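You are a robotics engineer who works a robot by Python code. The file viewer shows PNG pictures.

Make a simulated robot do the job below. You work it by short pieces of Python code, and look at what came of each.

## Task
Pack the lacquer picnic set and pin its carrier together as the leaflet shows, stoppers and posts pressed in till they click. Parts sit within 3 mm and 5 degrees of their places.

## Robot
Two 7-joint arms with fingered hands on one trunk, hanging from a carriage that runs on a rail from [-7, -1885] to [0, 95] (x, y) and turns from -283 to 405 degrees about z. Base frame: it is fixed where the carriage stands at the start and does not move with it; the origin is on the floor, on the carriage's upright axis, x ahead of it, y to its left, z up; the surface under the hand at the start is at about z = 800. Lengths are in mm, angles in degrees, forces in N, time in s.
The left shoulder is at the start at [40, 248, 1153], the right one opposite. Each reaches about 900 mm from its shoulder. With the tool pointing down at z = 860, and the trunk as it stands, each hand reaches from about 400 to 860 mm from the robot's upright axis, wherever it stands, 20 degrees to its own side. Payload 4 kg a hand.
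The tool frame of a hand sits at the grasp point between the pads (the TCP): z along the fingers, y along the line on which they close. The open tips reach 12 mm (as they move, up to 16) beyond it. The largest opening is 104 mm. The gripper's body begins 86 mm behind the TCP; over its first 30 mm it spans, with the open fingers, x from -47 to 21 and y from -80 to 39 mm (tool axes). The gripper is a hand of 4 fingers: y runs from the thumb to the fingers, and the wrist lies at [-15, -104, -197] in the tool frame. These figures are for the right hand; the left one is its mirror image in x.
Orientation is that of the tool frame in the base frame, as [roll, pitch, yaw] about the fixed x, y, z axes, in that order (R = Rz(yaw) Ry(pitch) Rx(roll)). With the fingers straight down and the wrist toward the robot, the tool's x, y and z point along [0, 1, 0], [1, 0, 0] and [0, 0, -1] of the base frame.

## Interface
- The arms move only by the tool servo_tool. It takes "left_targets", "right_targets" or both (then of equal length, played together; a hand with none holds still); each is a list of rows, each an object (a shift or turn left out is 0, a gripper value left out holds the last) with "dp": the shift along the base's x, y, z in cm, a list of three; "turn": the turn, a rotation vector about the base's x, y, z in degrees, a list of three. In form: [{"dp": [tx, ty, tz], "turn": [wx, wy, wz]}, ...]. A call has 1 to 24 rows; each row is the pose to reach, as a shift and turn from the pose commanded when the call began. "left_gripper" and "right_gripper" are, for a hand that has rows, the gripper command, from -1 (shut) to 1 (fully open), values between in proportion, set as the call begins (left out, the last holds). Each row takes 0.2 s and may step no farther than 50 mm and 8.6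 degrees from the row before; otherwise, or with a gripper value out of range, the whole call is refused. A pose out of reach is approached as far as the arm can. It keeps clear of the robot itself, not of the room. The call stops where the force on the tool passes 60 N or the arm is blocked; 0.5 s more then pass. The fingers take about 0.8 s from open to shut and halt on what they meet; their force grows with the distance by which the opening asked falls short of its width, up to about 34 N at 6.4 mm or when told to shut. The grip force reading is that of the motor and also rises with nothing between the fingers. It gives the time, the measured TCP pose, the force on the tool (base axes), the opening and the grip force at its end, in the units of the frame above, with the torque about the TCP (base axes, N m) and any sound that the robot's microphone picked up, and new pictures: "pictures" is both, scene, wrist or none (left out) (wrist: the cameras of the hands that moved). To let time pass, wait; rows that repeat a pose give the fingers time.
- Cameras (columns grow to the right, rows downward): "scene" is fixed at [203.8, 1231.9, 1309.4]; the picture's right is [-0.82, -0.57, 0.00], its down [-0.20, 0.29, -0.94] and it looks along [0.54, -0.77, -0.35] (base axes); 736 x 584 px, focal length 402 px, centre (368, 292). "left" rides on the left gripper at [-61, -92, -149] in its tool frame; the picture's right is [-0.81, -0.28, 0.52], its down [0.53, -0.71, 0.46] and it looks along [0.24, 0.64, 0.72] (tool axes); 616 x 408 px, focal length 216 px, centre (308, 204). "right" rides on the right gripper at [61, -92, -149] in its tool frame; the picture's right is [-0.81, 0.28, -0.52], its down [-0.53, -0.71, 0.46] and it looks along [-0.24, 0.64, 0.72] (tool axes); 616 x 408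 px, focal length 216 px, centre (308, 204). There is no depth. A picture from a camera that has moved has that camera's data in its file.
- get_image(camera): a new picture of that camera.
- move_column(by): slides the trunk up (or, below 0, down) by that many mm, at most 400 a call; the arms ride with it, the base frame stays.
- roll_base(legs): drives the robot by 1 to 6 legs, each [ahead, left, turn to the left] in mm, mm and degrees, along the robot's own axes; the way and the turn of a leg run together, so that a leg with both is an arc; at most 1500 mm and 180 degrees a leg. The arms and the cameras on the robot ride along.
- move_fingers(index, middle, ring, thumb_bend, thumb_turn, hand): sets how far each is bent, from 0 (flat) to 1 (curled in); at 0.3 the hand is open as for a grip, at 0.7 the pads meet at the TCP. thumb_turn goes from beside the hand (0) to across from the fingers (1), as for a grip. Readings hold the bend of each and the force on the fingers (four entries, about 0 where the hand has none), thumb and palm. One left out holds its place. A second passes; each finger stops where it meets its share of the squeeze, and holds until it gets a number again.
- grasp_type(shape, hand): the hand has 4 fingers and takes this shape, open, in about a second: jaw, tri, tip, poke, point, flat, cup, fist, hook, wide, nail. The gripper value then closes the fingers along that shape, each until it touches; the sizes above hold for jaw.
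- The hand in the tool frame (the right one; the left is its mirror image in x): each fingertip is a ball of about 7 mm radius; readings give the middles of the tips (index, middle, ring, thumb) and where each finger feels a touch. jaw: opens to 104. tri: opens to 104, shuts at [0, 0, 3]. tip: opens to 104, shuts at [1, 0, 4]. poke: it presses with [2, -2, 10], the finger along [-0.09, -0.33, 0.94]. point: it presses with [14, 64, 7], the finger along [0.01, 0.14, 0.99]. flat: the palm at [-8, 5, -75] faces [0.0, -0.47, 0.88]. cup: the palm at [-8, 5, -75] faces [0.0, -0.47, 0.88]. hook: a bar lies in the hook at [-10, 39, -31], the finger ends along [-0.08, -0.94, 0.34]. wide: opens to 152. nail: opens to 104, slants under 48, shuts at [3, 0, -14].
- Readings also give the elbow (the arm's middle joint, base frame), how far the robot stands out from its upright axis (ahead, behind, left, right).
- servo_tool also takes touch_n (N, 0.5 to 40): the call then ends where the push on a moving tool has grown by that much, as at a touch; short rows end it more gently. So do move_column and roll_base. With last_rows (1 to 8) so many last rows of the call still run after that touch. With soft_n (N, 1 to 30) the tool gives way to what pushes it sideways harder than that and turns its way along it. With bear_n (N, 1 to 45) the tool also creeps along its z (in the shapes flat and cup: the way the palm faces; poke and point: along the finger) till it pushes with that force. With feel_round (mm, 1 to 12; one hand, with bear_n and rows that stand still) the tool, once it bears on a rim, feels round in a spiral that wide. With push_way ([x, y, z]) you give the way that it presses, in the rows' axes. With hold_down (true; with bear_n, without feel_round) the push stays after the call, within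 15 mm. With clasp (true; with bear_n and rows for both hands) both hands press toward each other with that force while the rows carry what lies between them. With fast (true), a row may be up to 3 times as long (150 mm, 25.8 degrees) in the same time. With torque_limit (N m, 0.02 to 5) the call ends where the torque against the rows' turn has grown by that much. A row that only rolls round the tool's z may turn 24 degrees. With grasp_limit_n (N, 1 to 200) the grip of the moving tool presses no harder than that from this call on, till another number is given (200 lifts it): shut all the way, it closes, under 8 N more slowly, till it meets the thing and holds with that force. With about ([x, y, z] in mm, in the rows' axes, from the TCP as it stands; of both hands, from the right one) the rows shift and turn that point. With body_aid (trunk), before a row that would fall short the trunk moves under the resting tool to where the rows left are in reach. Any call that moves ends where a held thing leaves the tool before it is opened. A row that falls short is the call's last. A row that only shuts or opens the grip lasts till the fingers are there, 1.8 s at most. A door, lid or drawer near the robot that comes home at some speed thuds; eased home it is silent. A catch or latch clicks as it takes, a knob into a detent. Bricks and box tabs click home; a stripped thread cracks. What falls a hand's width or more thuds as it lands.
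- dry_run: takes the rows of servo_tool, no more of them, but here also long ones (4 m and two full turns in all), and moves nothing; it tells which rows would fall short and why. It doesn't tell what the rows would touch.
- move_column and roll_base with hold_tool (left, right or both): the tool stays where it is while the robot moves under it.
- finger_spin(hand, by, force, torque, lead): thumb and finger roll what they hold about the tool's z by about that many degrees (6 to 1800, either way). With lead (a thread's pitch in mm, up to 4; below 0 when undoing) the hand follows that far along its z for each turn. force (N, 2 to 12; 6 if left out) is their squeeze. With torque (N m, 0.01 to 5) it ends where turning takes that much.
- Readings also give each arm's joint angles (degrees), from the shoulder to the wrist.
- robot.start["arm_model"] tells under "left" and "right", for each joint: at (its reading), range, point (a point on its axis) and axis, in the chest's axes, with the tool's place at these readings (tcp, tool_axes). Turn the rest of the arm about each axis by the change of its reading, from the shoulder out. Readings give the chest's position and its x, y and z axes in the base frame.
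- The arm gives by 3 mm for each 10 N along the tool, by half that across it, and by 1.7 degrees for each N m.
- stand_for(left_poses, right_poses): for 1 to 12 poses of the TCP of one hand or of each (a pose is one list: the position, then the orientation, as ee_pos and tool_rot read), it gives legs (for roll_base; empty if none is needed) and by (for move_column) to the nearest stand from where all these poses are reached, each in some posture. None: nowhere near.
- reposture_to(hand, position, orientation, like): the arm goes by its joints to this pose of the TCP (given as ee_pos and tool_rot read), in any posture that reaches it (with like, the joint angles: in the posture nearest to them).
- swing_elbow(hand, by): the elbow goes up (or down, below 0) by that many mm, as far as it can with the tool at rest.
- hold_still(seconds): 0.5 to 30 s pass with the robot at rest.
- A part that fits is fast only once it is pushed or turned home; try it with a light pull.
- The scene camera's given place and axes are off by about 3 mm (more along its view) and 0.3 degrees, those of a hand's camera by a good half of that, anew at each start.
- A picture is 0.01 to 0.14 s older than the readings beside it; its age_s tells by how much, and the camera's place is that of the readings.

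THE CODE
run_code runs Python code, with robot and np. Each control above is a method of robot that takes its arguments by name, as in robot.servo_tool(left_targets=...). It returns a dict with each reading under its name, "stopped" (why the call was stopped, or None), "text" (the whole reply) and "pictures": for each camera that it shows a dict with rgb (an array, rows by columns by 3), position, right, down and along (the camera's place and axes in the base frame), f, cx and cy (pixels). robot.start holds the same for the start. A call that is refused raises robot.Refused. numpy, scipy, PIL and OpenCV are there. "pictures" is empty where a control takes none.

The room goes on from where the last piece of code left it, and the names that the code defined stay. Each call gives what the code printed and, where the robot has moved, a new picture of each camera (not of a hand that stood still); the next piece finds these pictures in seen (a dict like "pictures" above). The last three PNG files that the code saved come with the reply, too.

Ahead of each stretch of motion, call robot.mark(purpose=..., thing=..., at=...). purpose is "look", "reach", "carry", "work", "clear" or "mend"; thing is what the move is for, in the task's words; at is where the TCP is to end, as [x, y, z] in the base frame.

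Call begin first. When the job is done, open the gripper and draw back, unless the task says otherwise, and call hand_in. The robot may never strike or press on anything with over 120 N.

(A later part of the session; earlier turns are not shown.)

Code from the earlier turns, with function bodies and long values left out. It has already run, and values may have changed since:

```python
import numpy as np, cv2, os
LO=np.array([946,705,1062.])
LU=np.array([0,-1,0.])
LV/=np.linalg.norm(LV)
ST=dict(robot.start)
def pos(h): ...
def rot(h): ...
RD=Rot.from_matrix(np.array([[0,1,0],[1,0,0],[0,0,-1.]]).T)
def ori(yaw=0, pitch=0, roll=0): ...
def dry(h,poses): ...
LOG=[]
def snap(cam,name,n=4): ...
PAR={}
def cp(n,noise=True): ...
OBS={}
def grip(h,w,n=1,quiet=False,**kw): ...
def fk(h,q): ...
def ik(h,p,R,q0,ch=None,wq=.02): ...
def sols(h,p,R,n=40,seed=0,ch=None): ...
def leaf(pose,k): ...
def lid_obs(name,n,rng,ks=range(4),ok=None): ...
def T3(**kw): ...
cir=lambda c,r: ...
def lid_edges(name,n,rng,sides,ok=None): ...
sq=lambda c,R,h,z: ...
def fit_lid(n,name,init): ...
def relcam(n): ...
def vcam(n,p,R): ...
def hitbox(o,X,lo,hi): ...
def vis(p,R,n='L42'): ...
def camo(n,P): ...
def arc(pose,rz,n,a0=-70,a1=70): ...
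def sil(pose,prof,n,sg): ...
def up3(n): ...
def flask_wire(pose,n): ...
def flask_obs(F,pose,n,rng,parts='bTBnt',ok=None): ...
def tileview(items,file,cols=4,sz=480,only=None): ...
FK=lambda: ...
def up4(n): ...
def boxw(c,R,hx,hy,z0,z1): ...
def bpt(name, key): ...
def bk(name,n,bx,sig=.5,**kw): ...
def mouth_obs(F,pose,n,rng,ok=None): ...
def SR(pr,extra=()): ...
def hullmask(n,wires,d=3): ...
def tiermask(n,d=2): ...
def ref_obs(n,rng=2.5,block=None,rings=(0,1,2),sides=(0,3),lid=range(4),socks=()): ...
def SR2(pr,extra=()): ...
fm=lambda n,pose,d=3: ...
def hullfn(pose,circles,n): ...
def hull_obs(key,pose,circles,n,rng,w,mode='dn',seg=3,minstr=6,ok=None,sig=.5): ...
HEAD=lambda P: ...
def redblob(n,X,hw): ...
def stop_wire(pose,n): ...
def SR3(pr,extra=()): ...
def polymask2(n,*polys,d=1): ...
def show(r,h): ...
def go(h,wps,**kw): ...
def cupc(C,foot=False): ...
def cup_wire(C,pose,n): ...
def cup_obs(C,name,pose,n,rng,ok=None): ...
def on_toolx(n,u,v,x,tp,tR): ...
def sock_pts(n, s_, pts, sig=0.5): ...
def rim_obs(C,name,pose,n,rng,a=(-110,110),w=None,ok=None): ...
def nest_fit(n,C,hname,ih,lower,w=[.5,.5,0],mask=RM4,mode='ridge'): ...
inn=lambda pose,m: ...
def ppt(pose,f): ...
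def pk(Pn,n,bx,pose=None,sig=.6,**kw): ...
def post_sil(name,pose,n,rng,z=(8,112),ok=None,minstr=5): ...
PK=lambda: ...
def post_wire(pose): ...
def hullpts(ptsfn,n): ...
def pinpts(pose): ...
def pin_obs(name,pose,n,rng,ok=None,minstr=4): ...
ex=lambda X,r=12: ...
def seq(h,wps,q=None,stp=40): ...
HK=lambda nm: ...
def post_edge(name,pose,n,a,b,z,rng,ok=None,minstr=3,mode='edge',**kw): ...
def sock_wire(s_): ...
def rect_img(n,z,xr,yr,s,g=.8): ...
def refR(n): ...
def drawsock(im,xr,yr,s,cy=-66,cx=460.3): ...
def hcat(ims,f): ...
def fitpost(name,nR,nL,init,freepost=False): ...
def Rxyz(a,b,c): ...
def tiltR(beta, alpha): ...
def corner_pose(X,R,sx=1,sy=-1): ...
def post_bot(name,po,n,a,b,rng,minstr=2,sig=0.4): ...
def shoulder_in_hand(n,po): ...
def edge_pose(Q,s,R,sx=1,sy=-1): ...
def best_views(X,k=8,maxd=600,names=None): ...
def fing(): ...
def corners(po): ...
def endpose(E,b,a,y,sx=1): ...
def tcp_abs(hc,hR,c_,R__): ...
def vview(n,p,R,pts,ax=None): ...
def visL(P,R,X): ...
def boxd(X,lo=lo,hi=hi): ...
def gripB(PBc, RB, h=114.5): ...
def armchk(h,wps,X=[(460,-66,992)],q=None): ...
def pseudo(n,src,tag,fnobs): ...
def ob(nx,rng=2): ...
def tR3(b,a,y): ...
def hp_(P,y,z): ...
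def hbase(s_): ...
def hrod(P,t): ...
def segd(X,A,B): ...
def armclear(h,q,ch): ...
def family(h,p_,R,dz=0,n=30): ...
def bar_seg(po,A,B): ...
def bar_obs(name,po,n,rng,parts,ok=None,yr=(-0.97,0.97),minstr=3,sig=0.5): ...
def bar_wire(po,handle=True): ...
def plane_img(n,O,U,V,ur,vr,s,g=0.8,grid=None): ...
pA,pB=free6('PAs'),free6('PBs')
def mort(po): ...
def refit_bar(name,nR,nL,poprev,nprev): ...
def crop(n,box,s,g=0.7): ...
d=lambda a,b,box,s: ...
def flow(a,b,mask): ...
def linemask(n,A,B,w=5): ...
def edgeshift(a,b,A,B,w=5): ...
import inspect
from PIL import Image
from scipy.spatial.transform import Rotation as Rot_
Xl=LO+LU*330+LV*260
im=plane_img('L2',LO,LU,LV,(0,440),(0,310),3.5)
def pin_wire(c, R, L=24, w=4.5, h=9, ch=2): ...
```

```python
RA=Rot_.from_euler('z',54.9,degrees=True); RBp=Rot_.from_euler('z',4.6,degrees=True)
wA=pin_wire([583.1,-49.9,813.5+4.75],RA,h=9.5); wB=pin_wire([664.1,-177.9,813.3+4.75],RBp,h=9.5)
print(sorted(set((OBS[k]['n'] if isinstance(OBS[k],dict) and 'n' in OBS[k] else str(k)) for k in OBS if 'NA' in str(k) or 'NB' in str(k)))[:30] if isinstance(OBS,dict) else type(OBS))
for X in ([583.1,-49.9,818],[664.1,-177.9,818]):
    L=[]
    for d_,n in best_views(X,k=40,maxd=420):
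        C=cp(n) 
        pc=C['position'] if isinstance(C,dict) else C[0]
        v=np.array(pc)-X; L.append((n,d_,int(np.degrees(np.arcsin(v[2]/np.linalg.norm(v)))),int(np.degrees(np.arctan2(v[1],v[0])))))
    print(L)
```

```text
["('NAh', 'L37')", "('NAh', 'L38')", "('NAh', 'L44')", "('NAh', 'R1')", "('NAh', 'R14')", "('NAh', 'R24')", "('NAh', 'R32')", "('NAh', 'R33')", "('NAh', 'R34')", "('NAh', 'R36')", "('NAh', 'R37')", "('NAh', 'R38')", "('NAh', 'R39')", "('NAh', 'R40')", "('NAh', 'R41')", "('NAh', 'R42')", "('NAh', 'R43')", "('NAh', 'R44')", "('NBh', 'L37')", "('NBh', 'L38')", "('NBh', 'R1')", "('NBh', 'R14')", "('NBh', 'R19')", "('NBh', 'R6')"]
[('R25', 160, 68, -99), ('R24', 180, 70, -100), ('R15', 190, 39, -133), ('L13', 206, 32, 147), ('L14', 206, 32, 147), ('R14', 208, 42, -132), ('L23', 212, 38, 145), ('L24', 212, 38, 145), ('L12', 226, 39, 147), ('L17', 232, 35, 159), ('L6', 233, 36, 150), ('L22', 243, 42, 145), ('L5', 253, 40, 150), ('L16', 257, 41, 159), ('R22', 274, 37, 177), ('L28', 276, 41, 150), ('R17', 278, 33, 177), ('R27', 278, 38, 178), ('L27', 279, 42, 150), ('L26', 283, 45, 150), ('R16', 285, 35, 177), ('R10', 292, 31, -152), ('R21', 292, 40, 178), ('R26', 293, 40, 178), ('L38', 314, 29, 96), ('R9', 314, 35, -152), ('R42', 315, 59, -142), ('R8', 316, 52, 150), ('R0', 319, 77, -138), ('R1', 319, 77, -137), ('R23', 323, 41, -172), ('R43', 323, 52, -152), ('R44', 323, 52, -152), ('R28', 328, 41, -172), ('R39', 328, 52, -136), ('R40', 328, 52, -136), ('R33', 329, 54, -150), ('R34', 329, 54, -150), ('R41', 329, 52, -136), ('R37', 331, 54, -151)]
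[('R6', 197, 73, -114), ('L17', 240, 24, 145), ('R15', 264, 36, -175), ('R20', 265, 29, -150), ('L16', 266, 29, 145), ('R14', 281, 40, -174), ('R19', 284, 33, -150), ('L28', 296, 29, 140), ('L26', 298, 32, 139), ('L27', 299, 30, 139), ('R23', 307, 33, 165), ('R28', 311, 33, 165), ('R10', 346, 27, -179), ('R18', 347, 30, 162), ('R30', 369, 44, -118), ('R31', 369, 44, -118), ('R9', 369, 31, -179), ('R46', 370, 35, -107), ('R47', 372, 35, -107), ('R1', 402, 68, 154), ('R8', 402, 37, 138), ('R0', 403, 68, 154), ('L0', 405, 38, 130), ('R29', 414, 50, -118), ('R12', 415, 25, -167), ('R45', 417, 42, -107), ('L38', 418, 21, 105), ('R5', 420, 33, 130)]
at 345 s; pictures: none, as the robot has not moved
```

```python
XA=(583.1,-49.9,818); XB=(664.1,-177.9,818)
tileview([('R15',XA,32,wA),('R22',XA,32,wA),('R17',XA,32,wA),('R25',XA,32,wA),('R6',XB,32,wB)],'z1.png',cols=5,sz=360)
tileview([('R15',XA,32,[]),('R22',XA,32,[]),('R17',XA,32,[]),('R25',XA,32,[]),('R6',XB,32,[])],'z2.png',cols=5,sz=360,only='xx')
# leaflet step 12
ims=[]
for n in ['R57','R53','R66','R68']:
    im=plane_img(n,LO,LU,LV,(80,420),(195,305),4.5).transpose(Image.FLIP_TOP_BOTTOM); ims.append(im)
W_=ims[0].size[0];H_=ims[0].size[1]
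o=Image.new('RGB',(W_,H_*3))
for i,im in enumerate(ims[:3]): o.paste(im,(0,H_*i))
o.save('z3.png')
```

```text
at 345 s; pictures: z1.png, z2.png, z3.png
```

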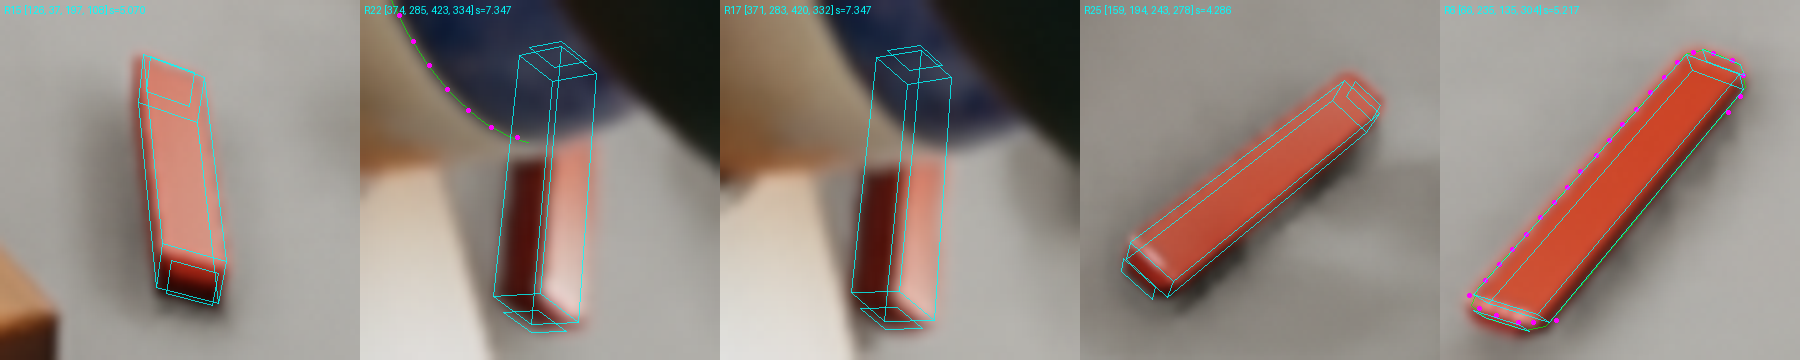

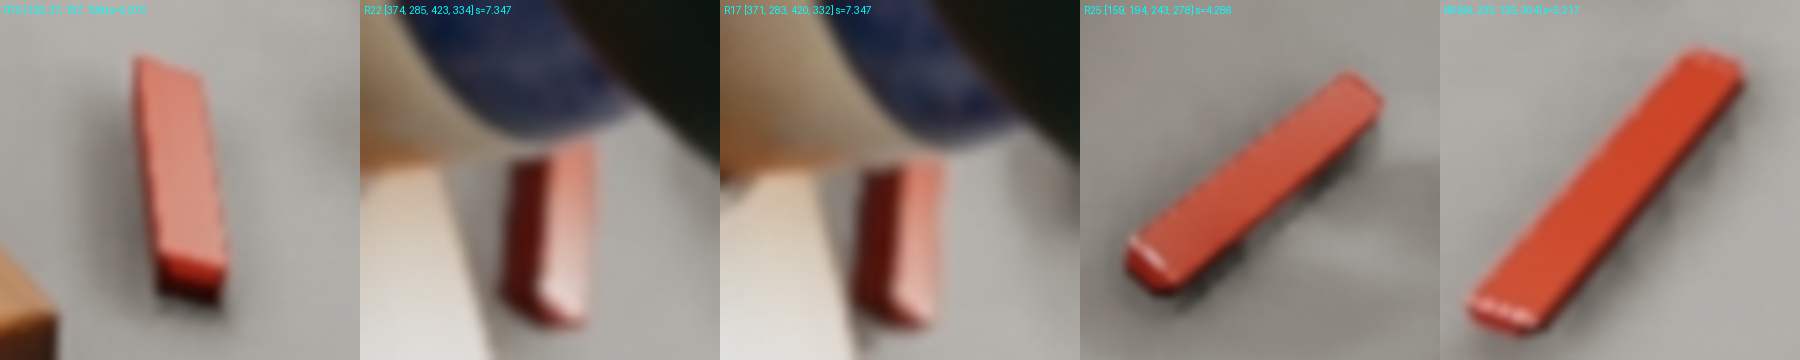

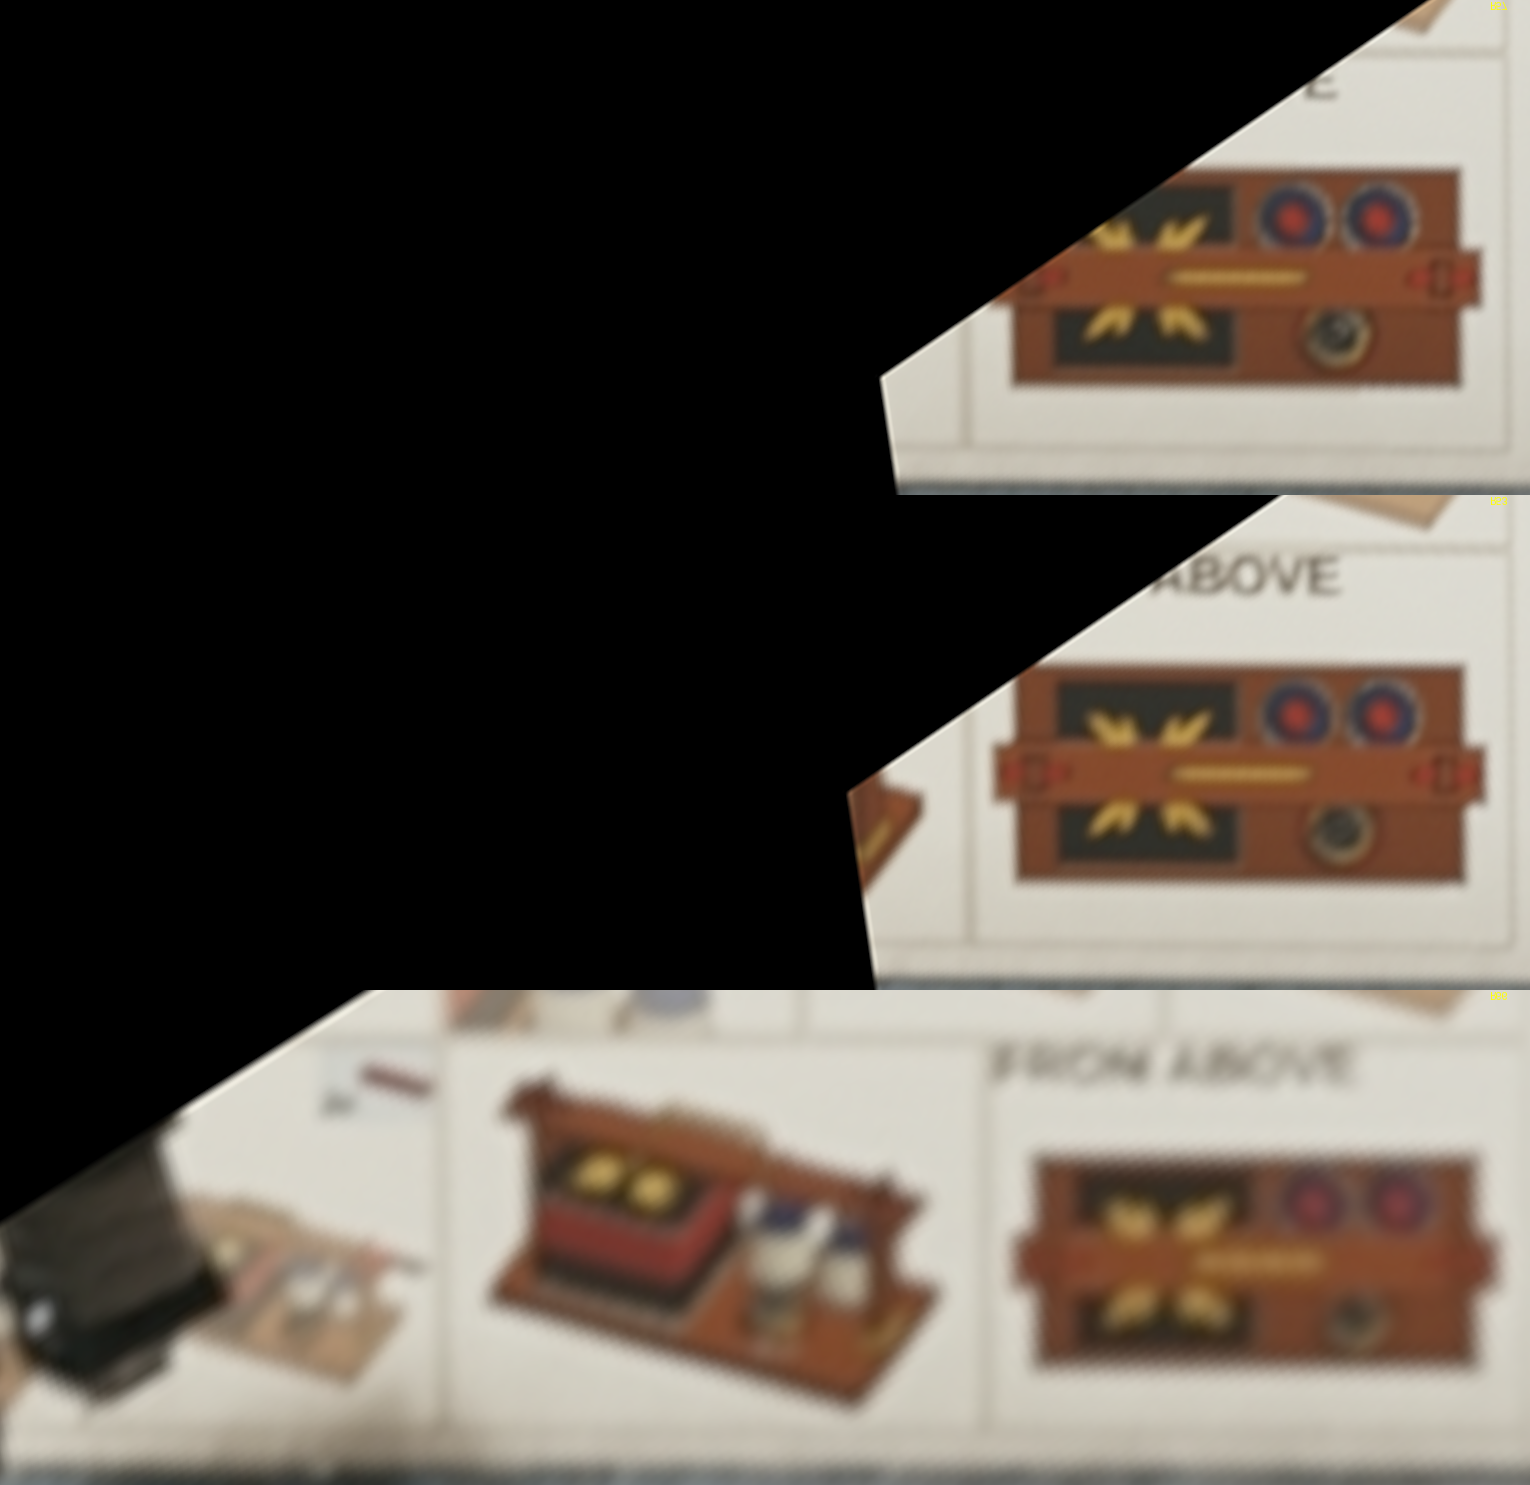

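```python
gA=np.array([583.1,-49.9,824.3])+RA.apply([16,0,0]); gB=np.array([664.1,-177.9,824.3])+RBp.apply([16,0,0])
print(gA,gB)
for h,p_,yw in [('right',gA,144.9),('right',gB,94.6),('right',[460.2,-100,980],0),('right',[460.3,200,980],0),('left',gB,-85.4),('left',[460.3,265,980],0)]:
    print(h,np.round(p_,0),yw)
    try: family(h,np.array(p_,float),ori(yw),dz=ST['chest position'][2]-1149.5)
    except Exception as e: print('err',e)
print({k:[j['range'] for j in robot.start['arm_model'][k]['joints']] if 'joints' in robot.start['arm_model'][k] else list(robot.start['arm_model'][k].keys()) for k in ['right']})
```

```text
[592.3 -36.8 824.3] [ 680.  -176.6  824.3]
right [592. -37. 824.] 144.9
right [ 680. -177.  824.] 94.6
right [ 460. -100.  980.] 0
    [  19.    5.  -27.  130.   -4. -111.   26.] [ 171. -263.  916.] margin 4 clear [151. 358.]
    [  31.   23.  -38.  130.   15. -109.   47.] [ 216. -358.  963.] margin 6 clear [160. 358.]
    [ 60.  43. -67. 130.  37. -96.  73.] [ 269. -447. 1095.] margin 14 clear [169. 358.]
right [460. 200. 980.] 0
    [  40.  -23.  -55.   86.  -11. -106.   54.] [ 238.  -98. 1003.] margin 0 clear [134. 164.]
    [  64.  -12.  -74.   86.   23. -104.   79.] [ 324. -154. 1085.] margin 11 clear [ 96. 169.]
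left [ 680. -177.  824.] -85.4
left [460. 265. 980.] 0
    [  11.   12.    2.  134.   12. -108.    7.] [130. 315. 908.] margin 7 clear [352. 147.]
    [  16.  -23.   15.  134.  -16. -107.  -27.] [152. 129. 932.] margin 0 clear [275. 139.]
    [ 14.  46. -11. 134.  35. -95.  37.] [125. 476. 996.] margin 10 clear [356. 168.]
    [ 19.  58. -20. 134.  42. -87.  46.] [ 127.  519. 1054.] margin 10 clear [356. 169.]
    [ 24.  63. -25. 134.  44. -84.  50.] [ 129.  533. 1082.] margin 10 clear [356. 169.]
    [ 44.  74. -49. 134.  48. -75.  58.] [ 134.  553. 1147.] margin 10 clear [356. 169.]
{'right': ['at', 'range', 'point', 'axis', 'slides', 'tcp', 'tool_axes']}
at 345 s; pictures: none, as the robot has not moved
```

```python
print(robot.start['arm_model']['right']['range'])
gA2=np.array([583.1,-49.9,824.3])-RA.apply([16,0,0]); gB2=np.array([664.1,-177.9,824.3])-RBp.apply([16,0,0])
for dz in (63,0,-60,-120):
    print('--- dz',dz)
    for h,p_,yw in [('right',gA,144.9),('right',gB,94.6),('right',gA2,-35.1),('right',gB2,-85.4),('left',gB,-85.4),('left',gA,-35.1)]:
        print(h,np.round(p_,0),yw)
        family(h,np.array(p_,float),ori(yw),dz=dz)
```

```text
[[-66.0, 170.0], [-23.0, 147.0], [-147.0, 147.0], [2.0, 144.0], [-164.0, 164.0], [-115.0, 115.0], [-172.0, 172.0]]
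--- dz 63
right [592. -37. 824.] 144.9
right [ 680. -177.  824.] 94.6
right [574. -63. 824.] -35.1
    [ 20. -12. -25.  87. -34. -91.  56.] [ 176. -168.  927.] margin 11 clear [-14. 202.]
    [ 32.   4. -44.  87. -12. -98.  73.] [ 229. -252.  947.] margin 17 clear [-26. 202.]
    [ 48.  16. -66.  87.  12. -98.  91.] [ 285. -309. 1006.] margin 17 clear [-19. 202.]
    [ 73.  19. -98.  87.  39. -88. 111.] [ 341. -326. 1115.] margin 27 clear [ -2. 202.]
right [ 648. -179.  824.] -85.4
    [ 45. -19.   3.  50. -53. -98.  91.] [ 279. -144. 1017.] margin 4 clear [ -9. 283.]
    [  59.    7.  -60.   50.   18. -106.  117.] [ 326. -261. 1057.] margin 9 clear [ 57. 299.]
left [ 680. -177.  824.] -85.4
left [592. -37. 824.] -35.1
    [ 29.  -4. -30.  81.  14. -71.  -3.] [219. 211. 943.] margin 19 clear [67. 87.]
    [ 39.   9. -49.  81.  27. -65.  12.] [262. 276. 975.] margin 32 clear [67. 42.]
    [ 67.  20. -89.  81.  48. -49.  37.] [ 332.  329. 1091.] margin 43 clear [67. 27.]
--- dz 0
right [592. -37. 824.] 144.9
    [  74.  -11.  -28.   11.   53. -107. -126.] [ 350. -170. 1088.] margin 8 clear [ 46. 320.]
right [ 680. -177.  824.] 94.6
    [ 69.   3.   0.  20.  38. -93. -97.] [ 353. -263. 1060.] margin 18 clear [157. 444.]
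    [  76.   -7.   73.   20.  -36.  -93. -108.] [ 358. -236. 1080.] margin 16 clear [124. 408.]
right [574. -63. 824.] -35.1
    [  25.  -11.  -27.   92.  -31. -100.   53.] [ 201. -174.  876.] margin 12 clear [-19. 202.]
    [  37.    6.  -44.   92.   -7. -106.   71.] [ 253. -258.  903.] margin 9 clear [-35. 202.]
    [  54.   17.  -67.   92.   18. -104.   91.] [ 306. -319.  975.] margin 11 clear [-24. 202.]
right [ 648. -179.  824.] -85.4
    [  47.  -21.    4.   57.  -56. -104.   84.] [ 282. -135.  963.] margin 2 clear [-15. 280.]
    [  62.    9.  -58.   57.   19. -114.  115.] [ 333. -275. 1010.] margin 1 clear [ 58. 299.]
left [ 680. -177.  824.] -85.4
left [592. -37. 824.] -35.1
    [ 32.  -6. -28.  86.  13. -80.  -3.] [233. 202. 891.] margin 17 clear [67. 93.]
    [ 41.   7. -44.  86.  27. -75.  11.] [270. 268. 920.] margin 30 clear [67. 50.]
    [ 46.  11. -51.  86.  32. -72.  16.] [285. 289. 938.] margin 34 clear [67. 32.]
    [ 70.  21. -84.  86.  51. -56.  36.] [ 336.  338. 1047.] margin 44 clear [67.  3.]
    [ 75.  22. -90.  86.  54. -52.  39.] [ 343.  339. 1070.] margin 45 clear [67. 14.]
--- dz -60
right [592. -37. 824.] 144.9
    [  71.   -6.  -32.   29.   62. -115. -115.] [ 352. -196. 1010.] margin 0 clear [ 46. 326.]
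right [ 680. -177.  824.] 94.6
    [  68.    1.    7.   31.   31. -103.  -92.] [ 352. -256.  997.] margin 12 clear [146. 433.]
    [  79.  -13.   72.   31.  -36. -102. -108.] [ 359. -205. 1038.] margin 10 clear [ 87. 372.]
    [  87.  -13.   99.   31.  -62.  -97. -113.] [ 362. -203. 1065.] margin 10 clear [ 98. 374.]
right [574. -63. 824.] -35.1
    [  31.  -10.  -28.   95.  -28. -108.   51.] [ 228. -176.  833.] margin 7 clear [-21. 202.]
    [  42.    5.  -43.   95.   -6. -113.   68.] [ 274. -253.  862.] margin 2 clear [-38. 202.]
    [  61.   18.  -66.   95.   24. -109.   91.] [ 323. -321.  945.] margin 6 clear [-28. 202.]
right [ 648. -179.  824.] -85.4
    [  51.  -13.  -10.   61.  -41. -115.   85.] [ 303. -170.  913.] margin 0 clear [ 13. 292.]
    [  75.   14.  -75.   61.   41. -115.  122.] [ 353. -301. 1014.] margin 0 clear [ 70. 299.]
left [ 680. -177.  824.] -85.4
left [592. -37. 824.] -35.1
    [ 36.  -9. -25.  89.  12. -88.  -4.] [249. 187. 847.] margin 14 clear [ 67. 104.]
    [ 48.   9. -45.  89.  32. -80.  14.] [294. 275. 887.] margin 32 clear [67. 48.]
    [ 72.  22. -78.  89.  54. -63.  34.] [ 339.  341. 1000.] margin 45 clear [ 67. -18.]
    [ 84.  23. -92.  89.  61. -55.  40.] [ 349.  345. 1053.] margin 46 clear [67.  6.]
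--- dz -120
right [592. -37. 824.] 144.9
    [  78.   -2.  -49.   32.   84. -115. -108.] [ 361. -215.  983.] margin 0 clear [ 62. 332.]
right [ 680. -177.  824.] 94.6
    [  72.    1.    6.   34.   33. -108.  -87.] [ 357. -257.  956.] margin 7 clear [149. 434.]
    [  84.  -14.   71.   34.  -36. -107. -106.] [ 361. -197. 1003.] margin 8 clear [ 75. 363.]
right [574. -63. 824.] -35.1
    [  33.  -23.  -18.   96.  -43. -108.   38.] [ 225. -113.  798.] margin 0 clear [ -9. 202.]
    [  65.   17.  -62.   96.   27. -115.   88.] [ 335. -316.  907.] margin 0 clear [-32. 202.]
    [  69.   19.  -67.   96.   32. -113.   92.] [ 340. -325.  928.] margin 2 clear [-28. 202.]
right [ 648. -179.  824.] -85.4
    [  55.  -20.    1.   63.  -56. -115.   75.] [ 307. -135.  880.] margin 0 clear [ 12. 283.]
    [  87.   16.  -86.   63.   56. -115.  125.] [ 360. -309. 1014.] margin 0 clear [ 74. 299.]
left [ 680. -177.  824.] -85.4
left [592. -37. 824.] -35.1
    [ 41. -13. -21.  90.  10. -95.  -5.] [266. 167. 809.] margin 10 clear [ 66. 115.]
    [ 54.   8. -44.  90.  36. -86.  16.] [315. 274. 857.] margin 29 clear [67. 53.]
    [ 58.  12. -51.  90.  41. -83.  21.] [324. 295. 877.] margin 32 clear [67. 36.]
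    [ 72.  20. -69.  90.  55. -72.  30.] [343. 333. 944.] margin 43 clear [ 67. -13.]
    [ 92.  23. -94.  90.  69. -57.  39.] [ 350.  347. 1038.] margin 46 clear [67. -1.]
at 345 s; pictures: none, as the robot has not moved
```

```python
import dis,io
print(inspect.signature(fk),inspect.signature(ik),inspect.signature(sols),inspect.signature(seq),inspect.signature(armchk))
o=fk('right',np.array(ST['right_joint angles']),ST['chest position'][2]) 
print([np.round(x,0) if not hasattr(x,'as_rotvec') else x for x in o] if isinstance(o,(tuple,list)) else o)
for dz in (20,-10,-30):
    print('--- dz',dz)
    for h,p_,yw in [('right',gB,94.6),('right',[460.3,185,980],0),('right',[460.3,217,980],0),('right',gA,144.9),('right',[460.2,-116,980],0),('right',[460.2,-82,980],0)]:
        print(h,np.round(p_,0),yw)
        family(h,np.array(p_,float),ori(yw),dz=dz)
```

```text
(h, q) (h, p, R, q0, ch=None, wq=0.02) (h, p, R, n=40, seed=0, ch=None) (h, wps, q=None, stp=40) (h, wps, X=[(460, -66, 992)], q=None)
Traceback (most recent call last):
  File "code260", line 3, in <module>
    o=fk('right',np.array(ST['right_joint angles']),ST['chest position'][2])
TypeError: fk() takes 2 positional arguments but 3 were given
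at 345 s; pictures: none, as the robot has not moved
```

```python
o=fk('right',np.array(ST['right_joint angles']))
print([np.round(x,0) if not hasattr(x,'as_rotvec') else x for x in o] if isinstance(o,(tuple,list)) else o)
for dz in (20,-10,-30):
    print('--- dz',dz)
    for h,p_,yw in [('right',gB,94.6),('right',[460.3,185,980],0),('right',[460.3,217,980],0),('right',gA,144.9),('right',[460.2,-116,980],0),('right',[460.2,-82,980],0)]:
        print(h,np.round(p_,0),yw)
        family(h,np.array(p_,float),ori(yw),dz=dz)
```

```text
[array([ 463.,   91., -251.]), array([[-0.,  1.,  0.],
       [ 1.,  0.,  0.],
       [ 0.,  0., -1.]]), array([[  40., -176.,    0.],
       [  40., -248.,    0.],
       [ 134., -272.,  -12.],
       [ 359., -298.,  -43.],
       [ 378., -183.,  -51.],
       [ 354.,   55.,  -58.],
       [ 388.,   60., -101.]]), array([[ 0., -1.,  0.],
       [-0.,  0., -1.],
       [ 1., -0., -0.],
       [ 0.,  0.,  1.],
       [-0.,  1., -0.],
       [ 1.,  0.,  1.],
       [ 1.,  0., -1.]])]
--- dz 20
right [ 680. -177.  824.] 94.6
right [460. 185. 980.] 0
    [  44.  -23.  -52.   89.   -9. -112.   52.] [253. -99. 973.] margin 0 clear [118. 166.]
    [  69.  -10.  -72.   89.   29. -107.   79.] [ 338. -165. 1067.] margin 8 clear [ 81. 172.]
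right [460. 217. 980.] 0
    [  53.  -23.  -58.   82.    2. -110.   62.] [ 279.  -97. 1007.] margin 0 clear [100. 156.]
    [  68.  -16.  -71.   82.   26. -106.   77.] [ 327. -132. 1067.] margin 7 clear [ 80. 163.]
right [592. -37. 824.] 144.9
right [ 460. -116.  980.] 0
    [  18.  -14.  -17.  131.  -20. -115.    4.] [ 166. -163.  881.] margin 0 clear [139. 360.]
    [  35.   23.  -34.  131.   20. -115.   45.] [ 238. -359.  935.] margin 0 clear [161. 372.]
    [  40.   28.  -38.  131.   26. -113.   52.] [ 247. -386.  958.] margin 2 clear [166. 372.]
    [ 64.  45. -63. 131.  44. -99.  72.] [ 271. -457. 1073.] margin 13 clear [173. 372.]
right [460. -82. 980.] 0
    [  19.  -14.  -22.  128.  -21. -115.    9.] [ 170. -160.  884.] margin 0 clear [131. 336.]
    [  41.   22.  -41.  128.   21. -115.   52.] [ 260. -350.  951.] margin 0 clear [147. 343.]
    [  66.   38.  -66.  128.   43. -101.   75.] [ 294. -428. 1072.] margin 14 clear [165. 343.]
--- dz -10
right [ 680. -177.  824.] 94.6
    [ 68.   3.  -2.  23.  40. -95. -95.] [ 352. -265. 1046.] margin 20 clear [158. 444.]
    [  76.   -9.   73.   23.  -36.  -95. -108.] [ 358. -227. 1072.] margin 14 clear [114. 398.]
right [460. 185. 980.] 0
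    [  49.  -23.  -52.   89.   -4. -115.   54.] [272. -99. 965.] margin 0 clear [103. 163.]
    [  73.  -10.  -70.   89.   32. -109.   79.] [ 343. -161. 1056.] margin 6 clear [ 72. 172.]
right [460. 217. 980.] 0
    [  58.  -23.  -58.   82.    7. -112.   63.] [ 294.  -98. 1001.] margin 0 clear [ 85. 154.]
    [  72.  -17.  -69.   82.   28. -108.   77.] [ 331. -128. 1056.] margin 6 clear [ 70. 161.]
right [592. -37. 824.] 144.9
    [  70.  -15.    3.   18.   21. -112. -126.] [ 346. -167. 1061.] margin 3 clear [ 28. 311.]
right [ 460. -116.  980.] 0
    [  46.   29.  -39.  131.   32. -115.   55.] [ 268. -390.  955.] margin 0 clear [164. 372.]
    [  68.   44.  -61.  131.   49. -101.   71.] [ 279. -454. 1058.] margin 13 clear [173. 372.]
right [460. -82. 980.] 0
    [  52.   27.  -46.  128.   32. -115.   60.] [ 288. -374.  970.] margin 0 clear [149. 343.]
    [  70.   38.  -64.  128.   47. -104.   74.] [ 302. -425. 1058.] margin 11 clear [164. 343.]
--- dz -30
right [ 680. -177.  824.] 94.6
    [ 67.   4.  -5.  27.  43. -97. -92.] [ 351. -268. 1023.] margin 18 clear [159. 445.]
    [  77.  -11.   72.   27.  -36.  -98. -109.] [ 358. -216. 1058.] margin 12 clear [101. 385.]
    [  83.  -11.   97.   27.  -60.  -94. -112.] [ 361. -214. 1078.] margin 12 clear [110. 386.]
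right [460. 185. 980.] 0
    [  63.  -17.  -59.   89.   16. -115.   67.] [ 318. -130.  996.] margin 0 clear [ 63. 166.]
    [  75.  -11.  -69.   89.   33. -110.   78.] [ 345. -158. 1049.] margin 5 clear [ 66. 171.]
right [460. 217. 980.] 0
    [  62.  -23.  -58.   81.   11. -113.   64.] [302. -98. 999.] margin 0 clear [ 76. 153.]
    [  74.  -17.  -68.   81.   30. -109.   76.] [ 334. -126. 1049.] margin 6 clear [ 65. 160.]
right [592. -37. 824.] 144.9
    [  69.  -12.  -12.   24.   38. -115. -121.] [ 346. -176. 1033.] margin 0 clear [ 30. 317.]
right [ 460. -116.  980.] 0
    [  52.   32.  -42.  130.   38. -115.   58.] [ 281. -401.  963.] margin 0 clear [165. 372.]
    [  70.   43.  -60.  130.   51. -103.   71.] [ 285. -451. 1048.] margin 12 clear [173. 372.]
right [460. -82. 980.] 0
    [  57.   28.  -48.  128.   38. -115.   63.] [ 301. -382.  977.] margin 0 clear [150. 343.]
    [  72.   37.  -63.  128.   50. -105.   74.] [ 307. -422. 1050.] margin 10 clear [163. 343.]
at 345 s; pictures: none, as the robot has not moved
```

```python
def pinR(yaw,lean=0,pitch=0):
    # lean>0: hand body leans toward tool +x ; pitch about tool x
    R=ori(yaw)
    ty=R.apply([0,1,0]); tx=R.apply([1,0,0])
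    Rl=Rot_.from_rotvec(ty*np.radians(-lean))
    R=Rl*R
    assert lean==0 or np.dot(R.apply([0,0,-1]),tx)*lean>0
    tx=R.apply([1,0,0])
    return Rot_.from_rotvec(tx*np.radians(pitch))*R
# which pitch levels index (y=+11.5,z=4.3) and thumb (y=-11.5,z=3.1)?
for pt in(-3,3):
    R_t=pinR(0,0,pt); print(pt,R_t.apply([1,11.5,4.3])[2]-R_t.apply([0,-11.5,3.1])[2], (R_t*RD.inv()).as_rotvec(degrees=True))
for dz in (20,0,-20):
  for ln in (8,14):
    print('--- dz',dz,'lean',ln)
    for h,p_,yw in [('right',gA,144.9),('right',[460.2,-100,980],0)]:
        print(h,np.round(p_,0),yw)
        family(h,np.array(p_,float),pinR(yw,ln,-3),dz=dz)
```

```text
-3 0.00537155188222016 [ 0. -3.  0.]
3 -2.402082435293197 [0. 3. 0.]
--- dz 20 lean 8
right [592. -37. 824.] 144.9
    [  62.  -12.   -0.   27.   30. -112. -130.] [ 335. -181. 1048.] margin 3 clear [ 40. 331.]
    [  68.  -23.   52.   27.  -25. -112. -142.] [ 332. -144. 1070.] margin 0 clear [ 21. 304.]
right [ 460. -100.  980.] 0
    [  20.   -8.  -27.  129.  -24. -115.    8.] [ 175. -188.  879.] margin 0 clear [134. 333.]
    [  50.   29.  -52.  129.   24. -115.   57.] [ 278. -385.  994.] margin 0 clear [153. 335.]
    [  67.   38.  -68.  129.   38. -107.   71.] [ 298. -424. 1075.] margin 8 clear [163. 335.]
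--- dz 20 lean 14
right [592. -37. 824.] 144.9
    [  56.   -9.   -5.   39.   39. -112. -130.] [ 321. -193. 1014.] margin 3 clear [ 50. 344.]
right [ 460. -100.  980.] 0
    [  20.  -10.  -29.  128.  -31. -115.    4.] [ 174. -178.  881.] margin 0 clear [130. 316.]
    [  62.   32.  -64.  128.   31. -115.   64.] [ 303. -396. 1047.] margin 0 clear [152. 317.]
    [  70.   35.  -72.  128.   37. -111.   70.] [ 310. -408. 1082.] margin 4 clear [157. 317.]
--- dz 0 lean 8
right [592. -37. 824.] 144.9
    [  61.  -12.   -2.   32.   33. -115. -127.] [ 334. -182. 1025.] margin 0 clear [ 38. 331.]
right [ 460. -100.  980.] 0
    [  20.  -16.  -24.  129.  -31. -115.    0.] [ 173. -147.  870.] margin 0 clear [130. 327.]
    [  57.   31.  -55.  129.   31. -115.   61.] [ 293. -395. 1006.] margin 0 clear [154. 335.]
    [  70.   37.  -67.  129.   41. -108.   71.] [ 303. -422. 1067.] margin 7 clear [162. 335.]
--- dz 0 lean 14
right [592. -37. 824.] 144.9
    [  56.   -9.   -6.   42.   41. -114. -127.] [ 322. -195.  995.] margin 1 clear [ 51. 344.]
right [ 460. -100.  980.] 0
    [  21.  -16.  -27.  127.  -37. -115.   -3.] [ 174. -146.  871.] margin 0 clear [128. 312.]
    [  68.   33.  -66.  127.   36. -115.   66.] [ 312. -400. 1054.] margin 0 clear [153. 317.]
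    [  73.   34.  -70.  127.   40. -113.   69.] [ 315. -407. 1074.] margin 2 clear [156. 317.]
--- dz -20 lean 8
right [592. -37. 824.] 144.9
    [  62.   -8.  -13.   35.   46. -115. -123.] [ 337. -196. 1005.] margin 0 clear [ 49. 338.]
right [ 460. -100.  980.] 0
    [  21.  -22.  -22.  129.  -37. -115.   -6.] [ 175. -115.  864.] margin 0 clear [128. 319.]
    [  63.   33.  -57.  129.   37. -115.   64.] [ 304. -401. 1014.] margin 0 clear [155. 335.]
    [  73.   37.  -66.  129.   44. -110.   71.] [ 308. -420. 1059.] margin 5 clear [162. 335.]
--- dz -20 lean 14
right [592. -37. 824.] 144.9
    [  57.   -6.  -12.   44.   48. -115. -123.] [ 325. -206.  978.] margin 0 clear [ 59. 349.]
right [ 460. -100.  980.] 0
    [  22.  -21.  -25.  127.  -41. -115.   -8.] [ 176. -118.  864.] margin 0 clear [126. 306.]
    [  73.   33.  -67.  127.   41. -115.   68.] [ 318. -402. 1057.] margin 0 clear [153. 317.]
at 345 s; pictures: none, as the robot has not moved
```

```python
rng_=np.array(robot.start['arm_model']['right']['range'])
OBST=np.array([[x,y,z] for x in (438,482) for y in (-96.5,-60,0,60,120,180,230,263.5) for z in (968.5,)]+[[x,y,990.3] for x in (447,473) for y in (-72.7,-59.7,226.7,239.7)]+[[460,y,1004] for y in (33,83,133)]+[[502.7,40,946],[502,-20,946]])
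def segd(X,a,b):
    t=np.clip(((X-a)@(b-a))/((b-a)@(b-a)),0,1); return np.linalg.norm(X-(a+t[:,None]*(b-a)),axis=1).min()
def fam2(p_,R,th=0,y0=0,dz=63,n=25,show=True):
    Rb=Rot_.from_euler('z',th,degrees=True)
    pl=Rb.inv().apply(np.array(p_,float)-[0,y0,0]); Rl=Rb.inv()*R
    ch=np.array([0,0,1149.5+dz])
    out=[]
    for s in sols('right',pl,Rl,n=n,ch=ch):
        q=np.array(s if np.ndim(s[0])==0 and len(s)==7 else s[0])
        o=fk('right',q); J=Rb.apply(o[2]+ch)+[0,y0,0]
        el=J[3]; wr=J[5]
        m=min((q-rng_[:,0]).min(),(rng_[:,1]-q).min())
        out.append((el[2],q,el,wr,m,segd(OBST,el,wr)))
    out.sort(key=lambda t:t[0]); last=-1e9
    for z,q,el,wr,m,c in out:
        if z-last>20 and show: print('   ',np.round(q),np.round(el),np.round(wr),'margin',int(m),'axis dist',int(c)); last=z
    return out
s=sols('right',np.array([460,-100,980.]),ori(0),n=3,ch=np.array([0,0,1212.])); print(s[:1])
```

```text
[(array([-53.9, 147. ,  48.2, 129.6,  59.3, -59.4, 105.5]), array([ 282.1, -405.8, 1362.9]), np.float64(5.653930656990269e-10))]
at 345 s; pictures: none, as the robot has not moved
```

```python
def fam2(p_,R,th=0,y0=0,dz=63,n=25,show=True):
    Rb=Rot_.from_euler('z',th,degrees=True)
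    pl=Rb.inv().apply(np.array(p_,float)-[0,y0,0]); Rl=Rb.inv()*R
    ch=np.array([0,0,1149.5+dz])
    out=[]
    for s in sols('right',pl,Rl,n=n,ch=ch):
        q=s[0]
        if q[1]>100: continue
        o=fk('right',q); J=Rb.apply(o[2]+ch)+[0,y0,0]
        el=J[3]; wr=J[5]
        m=min((q-rng_[:,0]).min(),(rng_[:,1]-q).min())
        out.append((el[2],q,el,wr,m,segd(OBST,el,wr)))
    out.sort(key=lambda t:t[0]); last=-1e9
    for z,q,el,wr,m,c in out:
        if z-last>20 and show: print('   ',np.round(q),np.round(el),np.round(wr),'margin',int(m),'axis dist',int(c)); last=z
    return out
print('NB yaw-85'); fam2(gB2,pinR(-85.4,0,-3),n=40)
for th,y0 in [(12,0),(20,0),(20,-80)]:
    print('--',th,y0)
    fam2(gA,pinR(144.9,0,-3),th,y0,n=40); print('  ins'); fam2([460.2,-100,980],pinR(0,0,-3),th,y0)
```

```text
NB yaw-85
    [ 46. -14. -10.  48. 138. 102. -84.] [ 286. -167. 1015.] [ 624.  -66. 1016.] margin 9 axis dist 44
    [  59.    5.  -61.   48.   16. -106.  117.] [ 327. -252. 1058.] [ 624.  -66. 1016.] margin 8 axis dist 80
    [  88.    2. -130.   48.  -94.   86.  -46.] [ 364. -238. 1181.] [ 624.  -66. 1016.] margin 16 axis dist 113
-- 12 0
    [  51.    4.  -12.   43.   46. -115. -118.] [ 357. -192. 1030.] [ 695.  -90. 1016.] margin 0 axis dist 78
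    [ 65. -22.  69.  43. 134. 115.  31.] [ 350.  -80. 1089.] [ 695.  -90. 1016.] margin 0 axis dist 71
    [ 76.  21. -98.  43. -52.  88.  63.] [ 405. -257. 1130.] [ 695.  -90. 1016.] margin 27 axis dist 145
    [  83.   18. -120.   43.  -33.   83.   58.] [ 412. -245. 1160.] [ 695.  -90. 1016.] margin 27 axis dist 154
    [ 91. -14. 147.  43.  63.  91.  28.] [ 390. -107. 1193.] [ 695.  -90. 1016.] margin 0 axis dist 135
  ins
    [   6.   -0.  -13.  141.  164.  109. -165.] [ 152. -212.  893.] [ 346. -115. 1171.] margin 0 axis dist 197
    [   2.  -23.   -8.  141.  -31. -101.   -5.] [102. -98. 917.] [ 346. -115. 1171.] margin 0 axis dist 202
    [  20.   36.  -28.  141.   14. -110.   54.] [ 244. -384.  967.] [ 346. -115. 1171.] margin 2 axis dist 207
    [  27.   45.  -36.  141. -158.  107. -117.] [ 267. -418. 1009.] [ 346. -115. 1171.] margin 2 axis dist 210
    [ 50.  58. -58. 141.  34. -98.  80.] [ 300. -458. 1101.] [ 346. -115. 1171.] margin 2 axis dist 211
    [  67.   62.  -75.  141. -141.   93.  -93.] [ 312. -465. 1149.] [ 346. -115. 1171.] margin 2 axis dist 211
    [  89.   62.  -97.  141. -137.   87.  -86.] [ 321. -465. 1204.] [ 346. -115. 1171.] margin 2 axis dist 211
-- 20 0
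    [  42.   17.  -16.   59.   61. -115. -110.] [ 369. -224.  999.] [ 695.  -90. 1016.] margin 0 axis dist 83
    [  45.   25.  -32.   59.   77. -107. -107.] [ 383. -256. 1020.] [ 695.  -90. 1016.] margin 7 axis dist 106
    [ 60.  36. -69.  59. -73.  92.  73.] [ 413. -292. 1085.] [ 695.  -90. 1016.] margin 23 axis dist 143
    [ 74.  38. -95.  59. -54.  83.  68.] [ 430. -292. 1134.] [ 695.  -90. 1016.] margin 32 axis dist 160
    [ 84. -21. 115.  59.  92. 102.  17.] [ 382.  -28. 1166.] [ 695.  -90. 1016.] margin 1 axis dist 119
    [  97.   26. -147.   59.  -10.   72.   50.] [ 448. -234. 1223.] [ 695.  -90. 1016.] margin 0 axis dist 179
  ins
-- 20 -80
    [  47.    2.   -4.   49.   41. -115. -113.] [ 367. -220. 1012.] [ 695.  -90. 1016.] margin 0 axis dist 85
    [ 67.  25. -77.  49. -69.  88.  74.] [ 427. -306. 1097.] [ 695.  -90. 1016.] margin 26 axis dist 154
    [ 75.  25. -98.  49. -51.  82.  70.] [ 438. -303. 1132.] [ 695.  -90. 1016.] margin 33 axis dist 164
    [ 84. -23. 118.  49.  93.  99.  28.] [ 375.  -99. 1165.] [ 695.  -90. 1016.] margin 0 axis dist 118
    [ 93. -15. 147.  49.  67.  87.  30.] [ 400. -128. 1205.] [ 695.  -90. 1016.] margin 0 axis dist 145
  ins
    [  10.    6.  -22.  140.  -19. -115.   30.] [ 208. -291.  898.] [ 346. -115. 1171.] margin 0 axis dist 193
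    [  34.   41.  -44.  140.   19. -115.   73.] [ 343. -429. 1010.] [ 346. -115. 1171.] margin 0 axis dist 207
    [  53.   51.  -62.  140.   32. -108.   88.] [ 380. -456. 1089.] [ 346. -115. 1171.] margin 4 axis dist 211
    [  75.   55.  -84.  140. -140.  101.  -81.] [ 400. -463. 1162.] [ 346. -115. 1171.] margin 4 axis dist 211
    [ 103.   53. -111.  140. -131.   90.  -70.] [ 407. -453. 1249.] [ 346. -115. 1171.] margin 4 axis dist 211
at 345 s; pictures: none, as the robot has not moved
```

```python
robot.mark(purpose="clear",thing="top bar",at=[470.,70.,1028.])
r=grip('right',60)
print(r.get('heard') if isinstance(r,dict) else r, LOG[-1].get('heard'), ST['right_gripper_width'], ST['right_force'])
hB=gB2+[0,0,38]
RgB=pinR(-85.4,0,-3)
p=pos('right')
wps=[(p+[0,0,45],pinR(0,2,-2)),(np.array([490,60,1035.]),pinR(-14,0,-2)),(np.array([610,-120,1010.]),pinR(-62,0,-3)),(hB+[0,0,50],RgB),(hB,RgB)]
dry('right',wps)
```

```text
right pos [463.   91.3 963.1] rot [ 5.  -1.5  2.5] F [0.6, -0.3, 0.1] T [-0.02, 0.02, -0.02] w 60.4 ff [0.0, 0.1, 0.1, 0.0, 0.0, 0.1] stop None t 346.4
   > left_mean force: [-0.09, 0.08, -0.14]
   > right_mean force: [-0.33, -0.03, 0.74]
   tips [[5.9, 37.2, 3.3], [-10.8, 36.9, 4.1], [-28.3, 36.2, -0.1], [-1.1, -39.3, 3.1]] gf 0.1
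None None 60.4 [0.6, -0.3, 0.1]
at 346 s; pictures: scene, right
```

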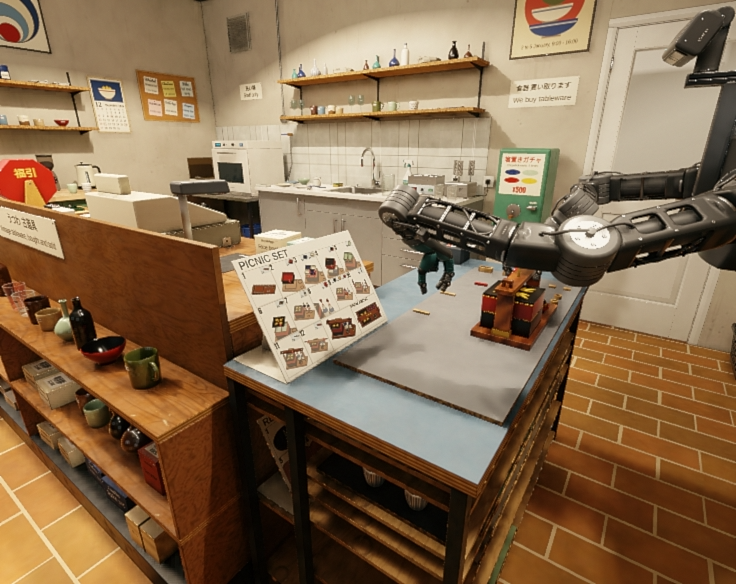

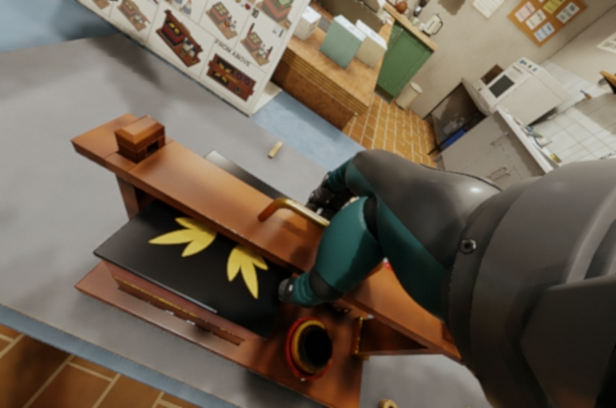

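```python
snap('right','R69'); snap('left','L95'); snap('scene','S61')
o=dry('right',wps); print(o if not isinstance(o,dict) else o.get('text'))
o=seq('right',wps)
print(type(o))
try:
    for x in o[::2]: print([np.round(y) if not hasattr(y,'as_rotvec') else '' for y in x] if isinstance(x,(tuple,list)) else np.round(x))
except Exception as e: print(e,o)
# things on the mat near the path
print(rect_img('R6',813.3,(540,800),(-300,-20),3).save('z1.png'))
```

```text
every row is in reach
right fingertips at the last pose, as now bent (base frame): [[657.0, -216.0, 860.0], [641.0, -217.0, 860.0], [624.0, -218.0, 864.0], [644.0, -141.0, 857.0]]
Traceback (most recent call last):
  File "code266", line 3, in <module>
    o=seq('right',wps)
  File "code151", line 5, in seq
    for nm,p,R in wps:
        ^^^^^^
ValueError: not enough values to unpack (expected 3, got 2)
at 346 s; pictures: scene
```

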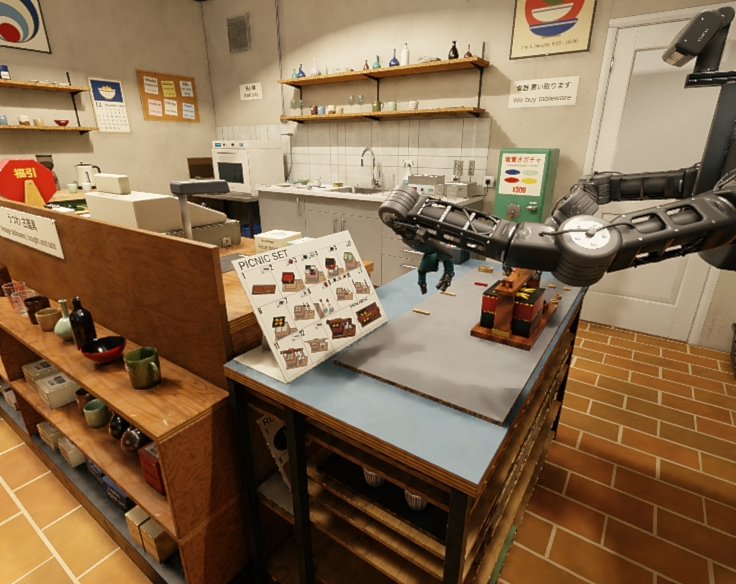

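```python
for i in (135,136,139,145,148,152,153,155): print(i,LOG[i]['right_ee_pos'],LOG[i]['right_elbow'],LOG[i]['right_joint angles'],LOG[i]['chest position'])
def simpath(wps,q=None,ch=None,th=0,p0=None,R0=None,stp=30):
    from scipy.spatial.transform import Slerp
    q=np.array(ST['right_joint angles'],float) if q is None else q
    ch=np.array(ST['chest position'],float) if ch is None else ch
    p0=pos('right') if p0 is None else p0; R0=rot('right') if R0 is None else R0
    Rb=Rot_.from_euler('z',th,degrees=True)
    for p_,R_ in wps:
        n=int(max(np.linalg.norm(p_-p0)/stp,np.degrees((R_*R0.inv()).magnitude())/8))+1
        sl=Slerp([0,1],Rot_.concatenate([R0,R_])); cm=1e9
        for t in np.linspace(0,1,n+1)[1:]:
            s=ik('right',Rb.inv().apply(p0+t*(p_-p0)),Rb.inv()*sl(t),q,ch=ch); q=s[0]
            J=Rb.apply(fk('right',q)[2]+ch); cm=min(cm,segd(OBST,J[3],J[5]))
        print(np.round(p_),np.round(q),np.round(J[3]),np.round(J[5]),'axis dist',int(cm),'err',np.round(s[-1],2))
        p0,R0=p_,R_
    return q
qB=simpath(wps+[(gB2,RgB)])
a=rect_img('R6',813.3,(540,800),(-300,-20),3); b=rect_img('R46',813.3,(540,800),(-300,-20),3)
hcat([a,b],'z1.png')
```

```text
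135 [678.8, -432.9, 986.1] [291.8, -451.2, 1103.7] [74.1, 41.9, -40.4, 44.0, 87.5, -89.8, -78.8] [-0.4, -0.1, 1149.4]
136 [674.5, -434.5, 918.0] [280.0, -458.0, 1071.2] [66.7, 43.1, -40.9, 45.7, 89.5, -83.5, -81.4] [-0.5, -0.3, 1150.9]
139 [451.5, 247.2, 970.8] [361.0, -197.0, 1172.5] [94.6, -4.2, -90.8, 80.6, 87.9, -55.0, -17.1] [-1.1, -0.5, 1146.5]
145 [719.0, 37.0, 904.0] [362.9, -226.7, 1175.5] [83.6, 1.5, -100.9, 48.9, 62.6, -51.5, 58.6] [-0.7, 0.4, 1216.6]
148 [718.0, 39.3, 830.8] [350.1, -203.8, 1128.0] [74.5, -2.7, -97.1, 39.3, 55.5, -46.6, 56.2] [-0.7, 0.3, 1216.6]
152 [718.4, 43.5, 852.1] [350.5, -216.7, 1130.3] [74.7, -0.6, -93.7, 44.2, 49.8, -49.1, 61.9] [-0.8, 0.3, 1216.6]
153 [471.8, 88.1, 1014.0] [361.0, -294.5, 1199.9] [87.3, 13.7, -88.3, 108.4, 49.5, -90.2, 93.7] [0.2, 0.4, 1212.5]
155 [462.5, 90.3, 988.6] [363.6, -296.5, 1181.7] [84.8, 13.7, -90.5, 110.0, 45.6, -89.6, 96.9] [0.2, 0.4, 1212.4]
[ 463.   91. 1008.] [ 88.   9. -90. 106.  49. -96.  94.] [ 365. -269. 1201.] [ 352.   83. 1202.] axis dist 205 err [ 364.7 -269.5 1201.5]
[ 490.   60. 1035.] [  89.   11.  -87.  104.   51. -103.  101.] [ 364. -280. 1210.] [ 378.   72. 1228.] axis dist 230 err [ 364.1 -279.6 1209.6]
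[ 610. -120. 1010.] [  86.   19.  -87.   82.   51. -113.  117.] [ 356. -325. 1195.] [ 543.  -26. 1201.] axis dist 208 err [ 355.9 -324.9 1194.8]
[ 648. -179.  912.] [  78.   13.  -88.   58.   50. -109.  127.] [ 356. -291. 1150.] [ 624.  -66. 1104.] axis dist 157 err [ 356.3 -291.2 1149.8]
[ 648. -179.  862.] [  75.   11.  -90.   53.   48. -104.  128.] [ 352. -279. 1128.] [ 624.  -66. 1054.] axis dist 124 err [ 352.5 -278.8 1127.7]
[ 648. -179.  824.] [  72.    8.  -91.   48.   47. -100.  128.] [ 348. -265. 1111.] [ 624.  -66. 1016.] axis dist 100 err [ 348.5 -264.7 1111.2]
at 346 s; pictures: z1.png
```

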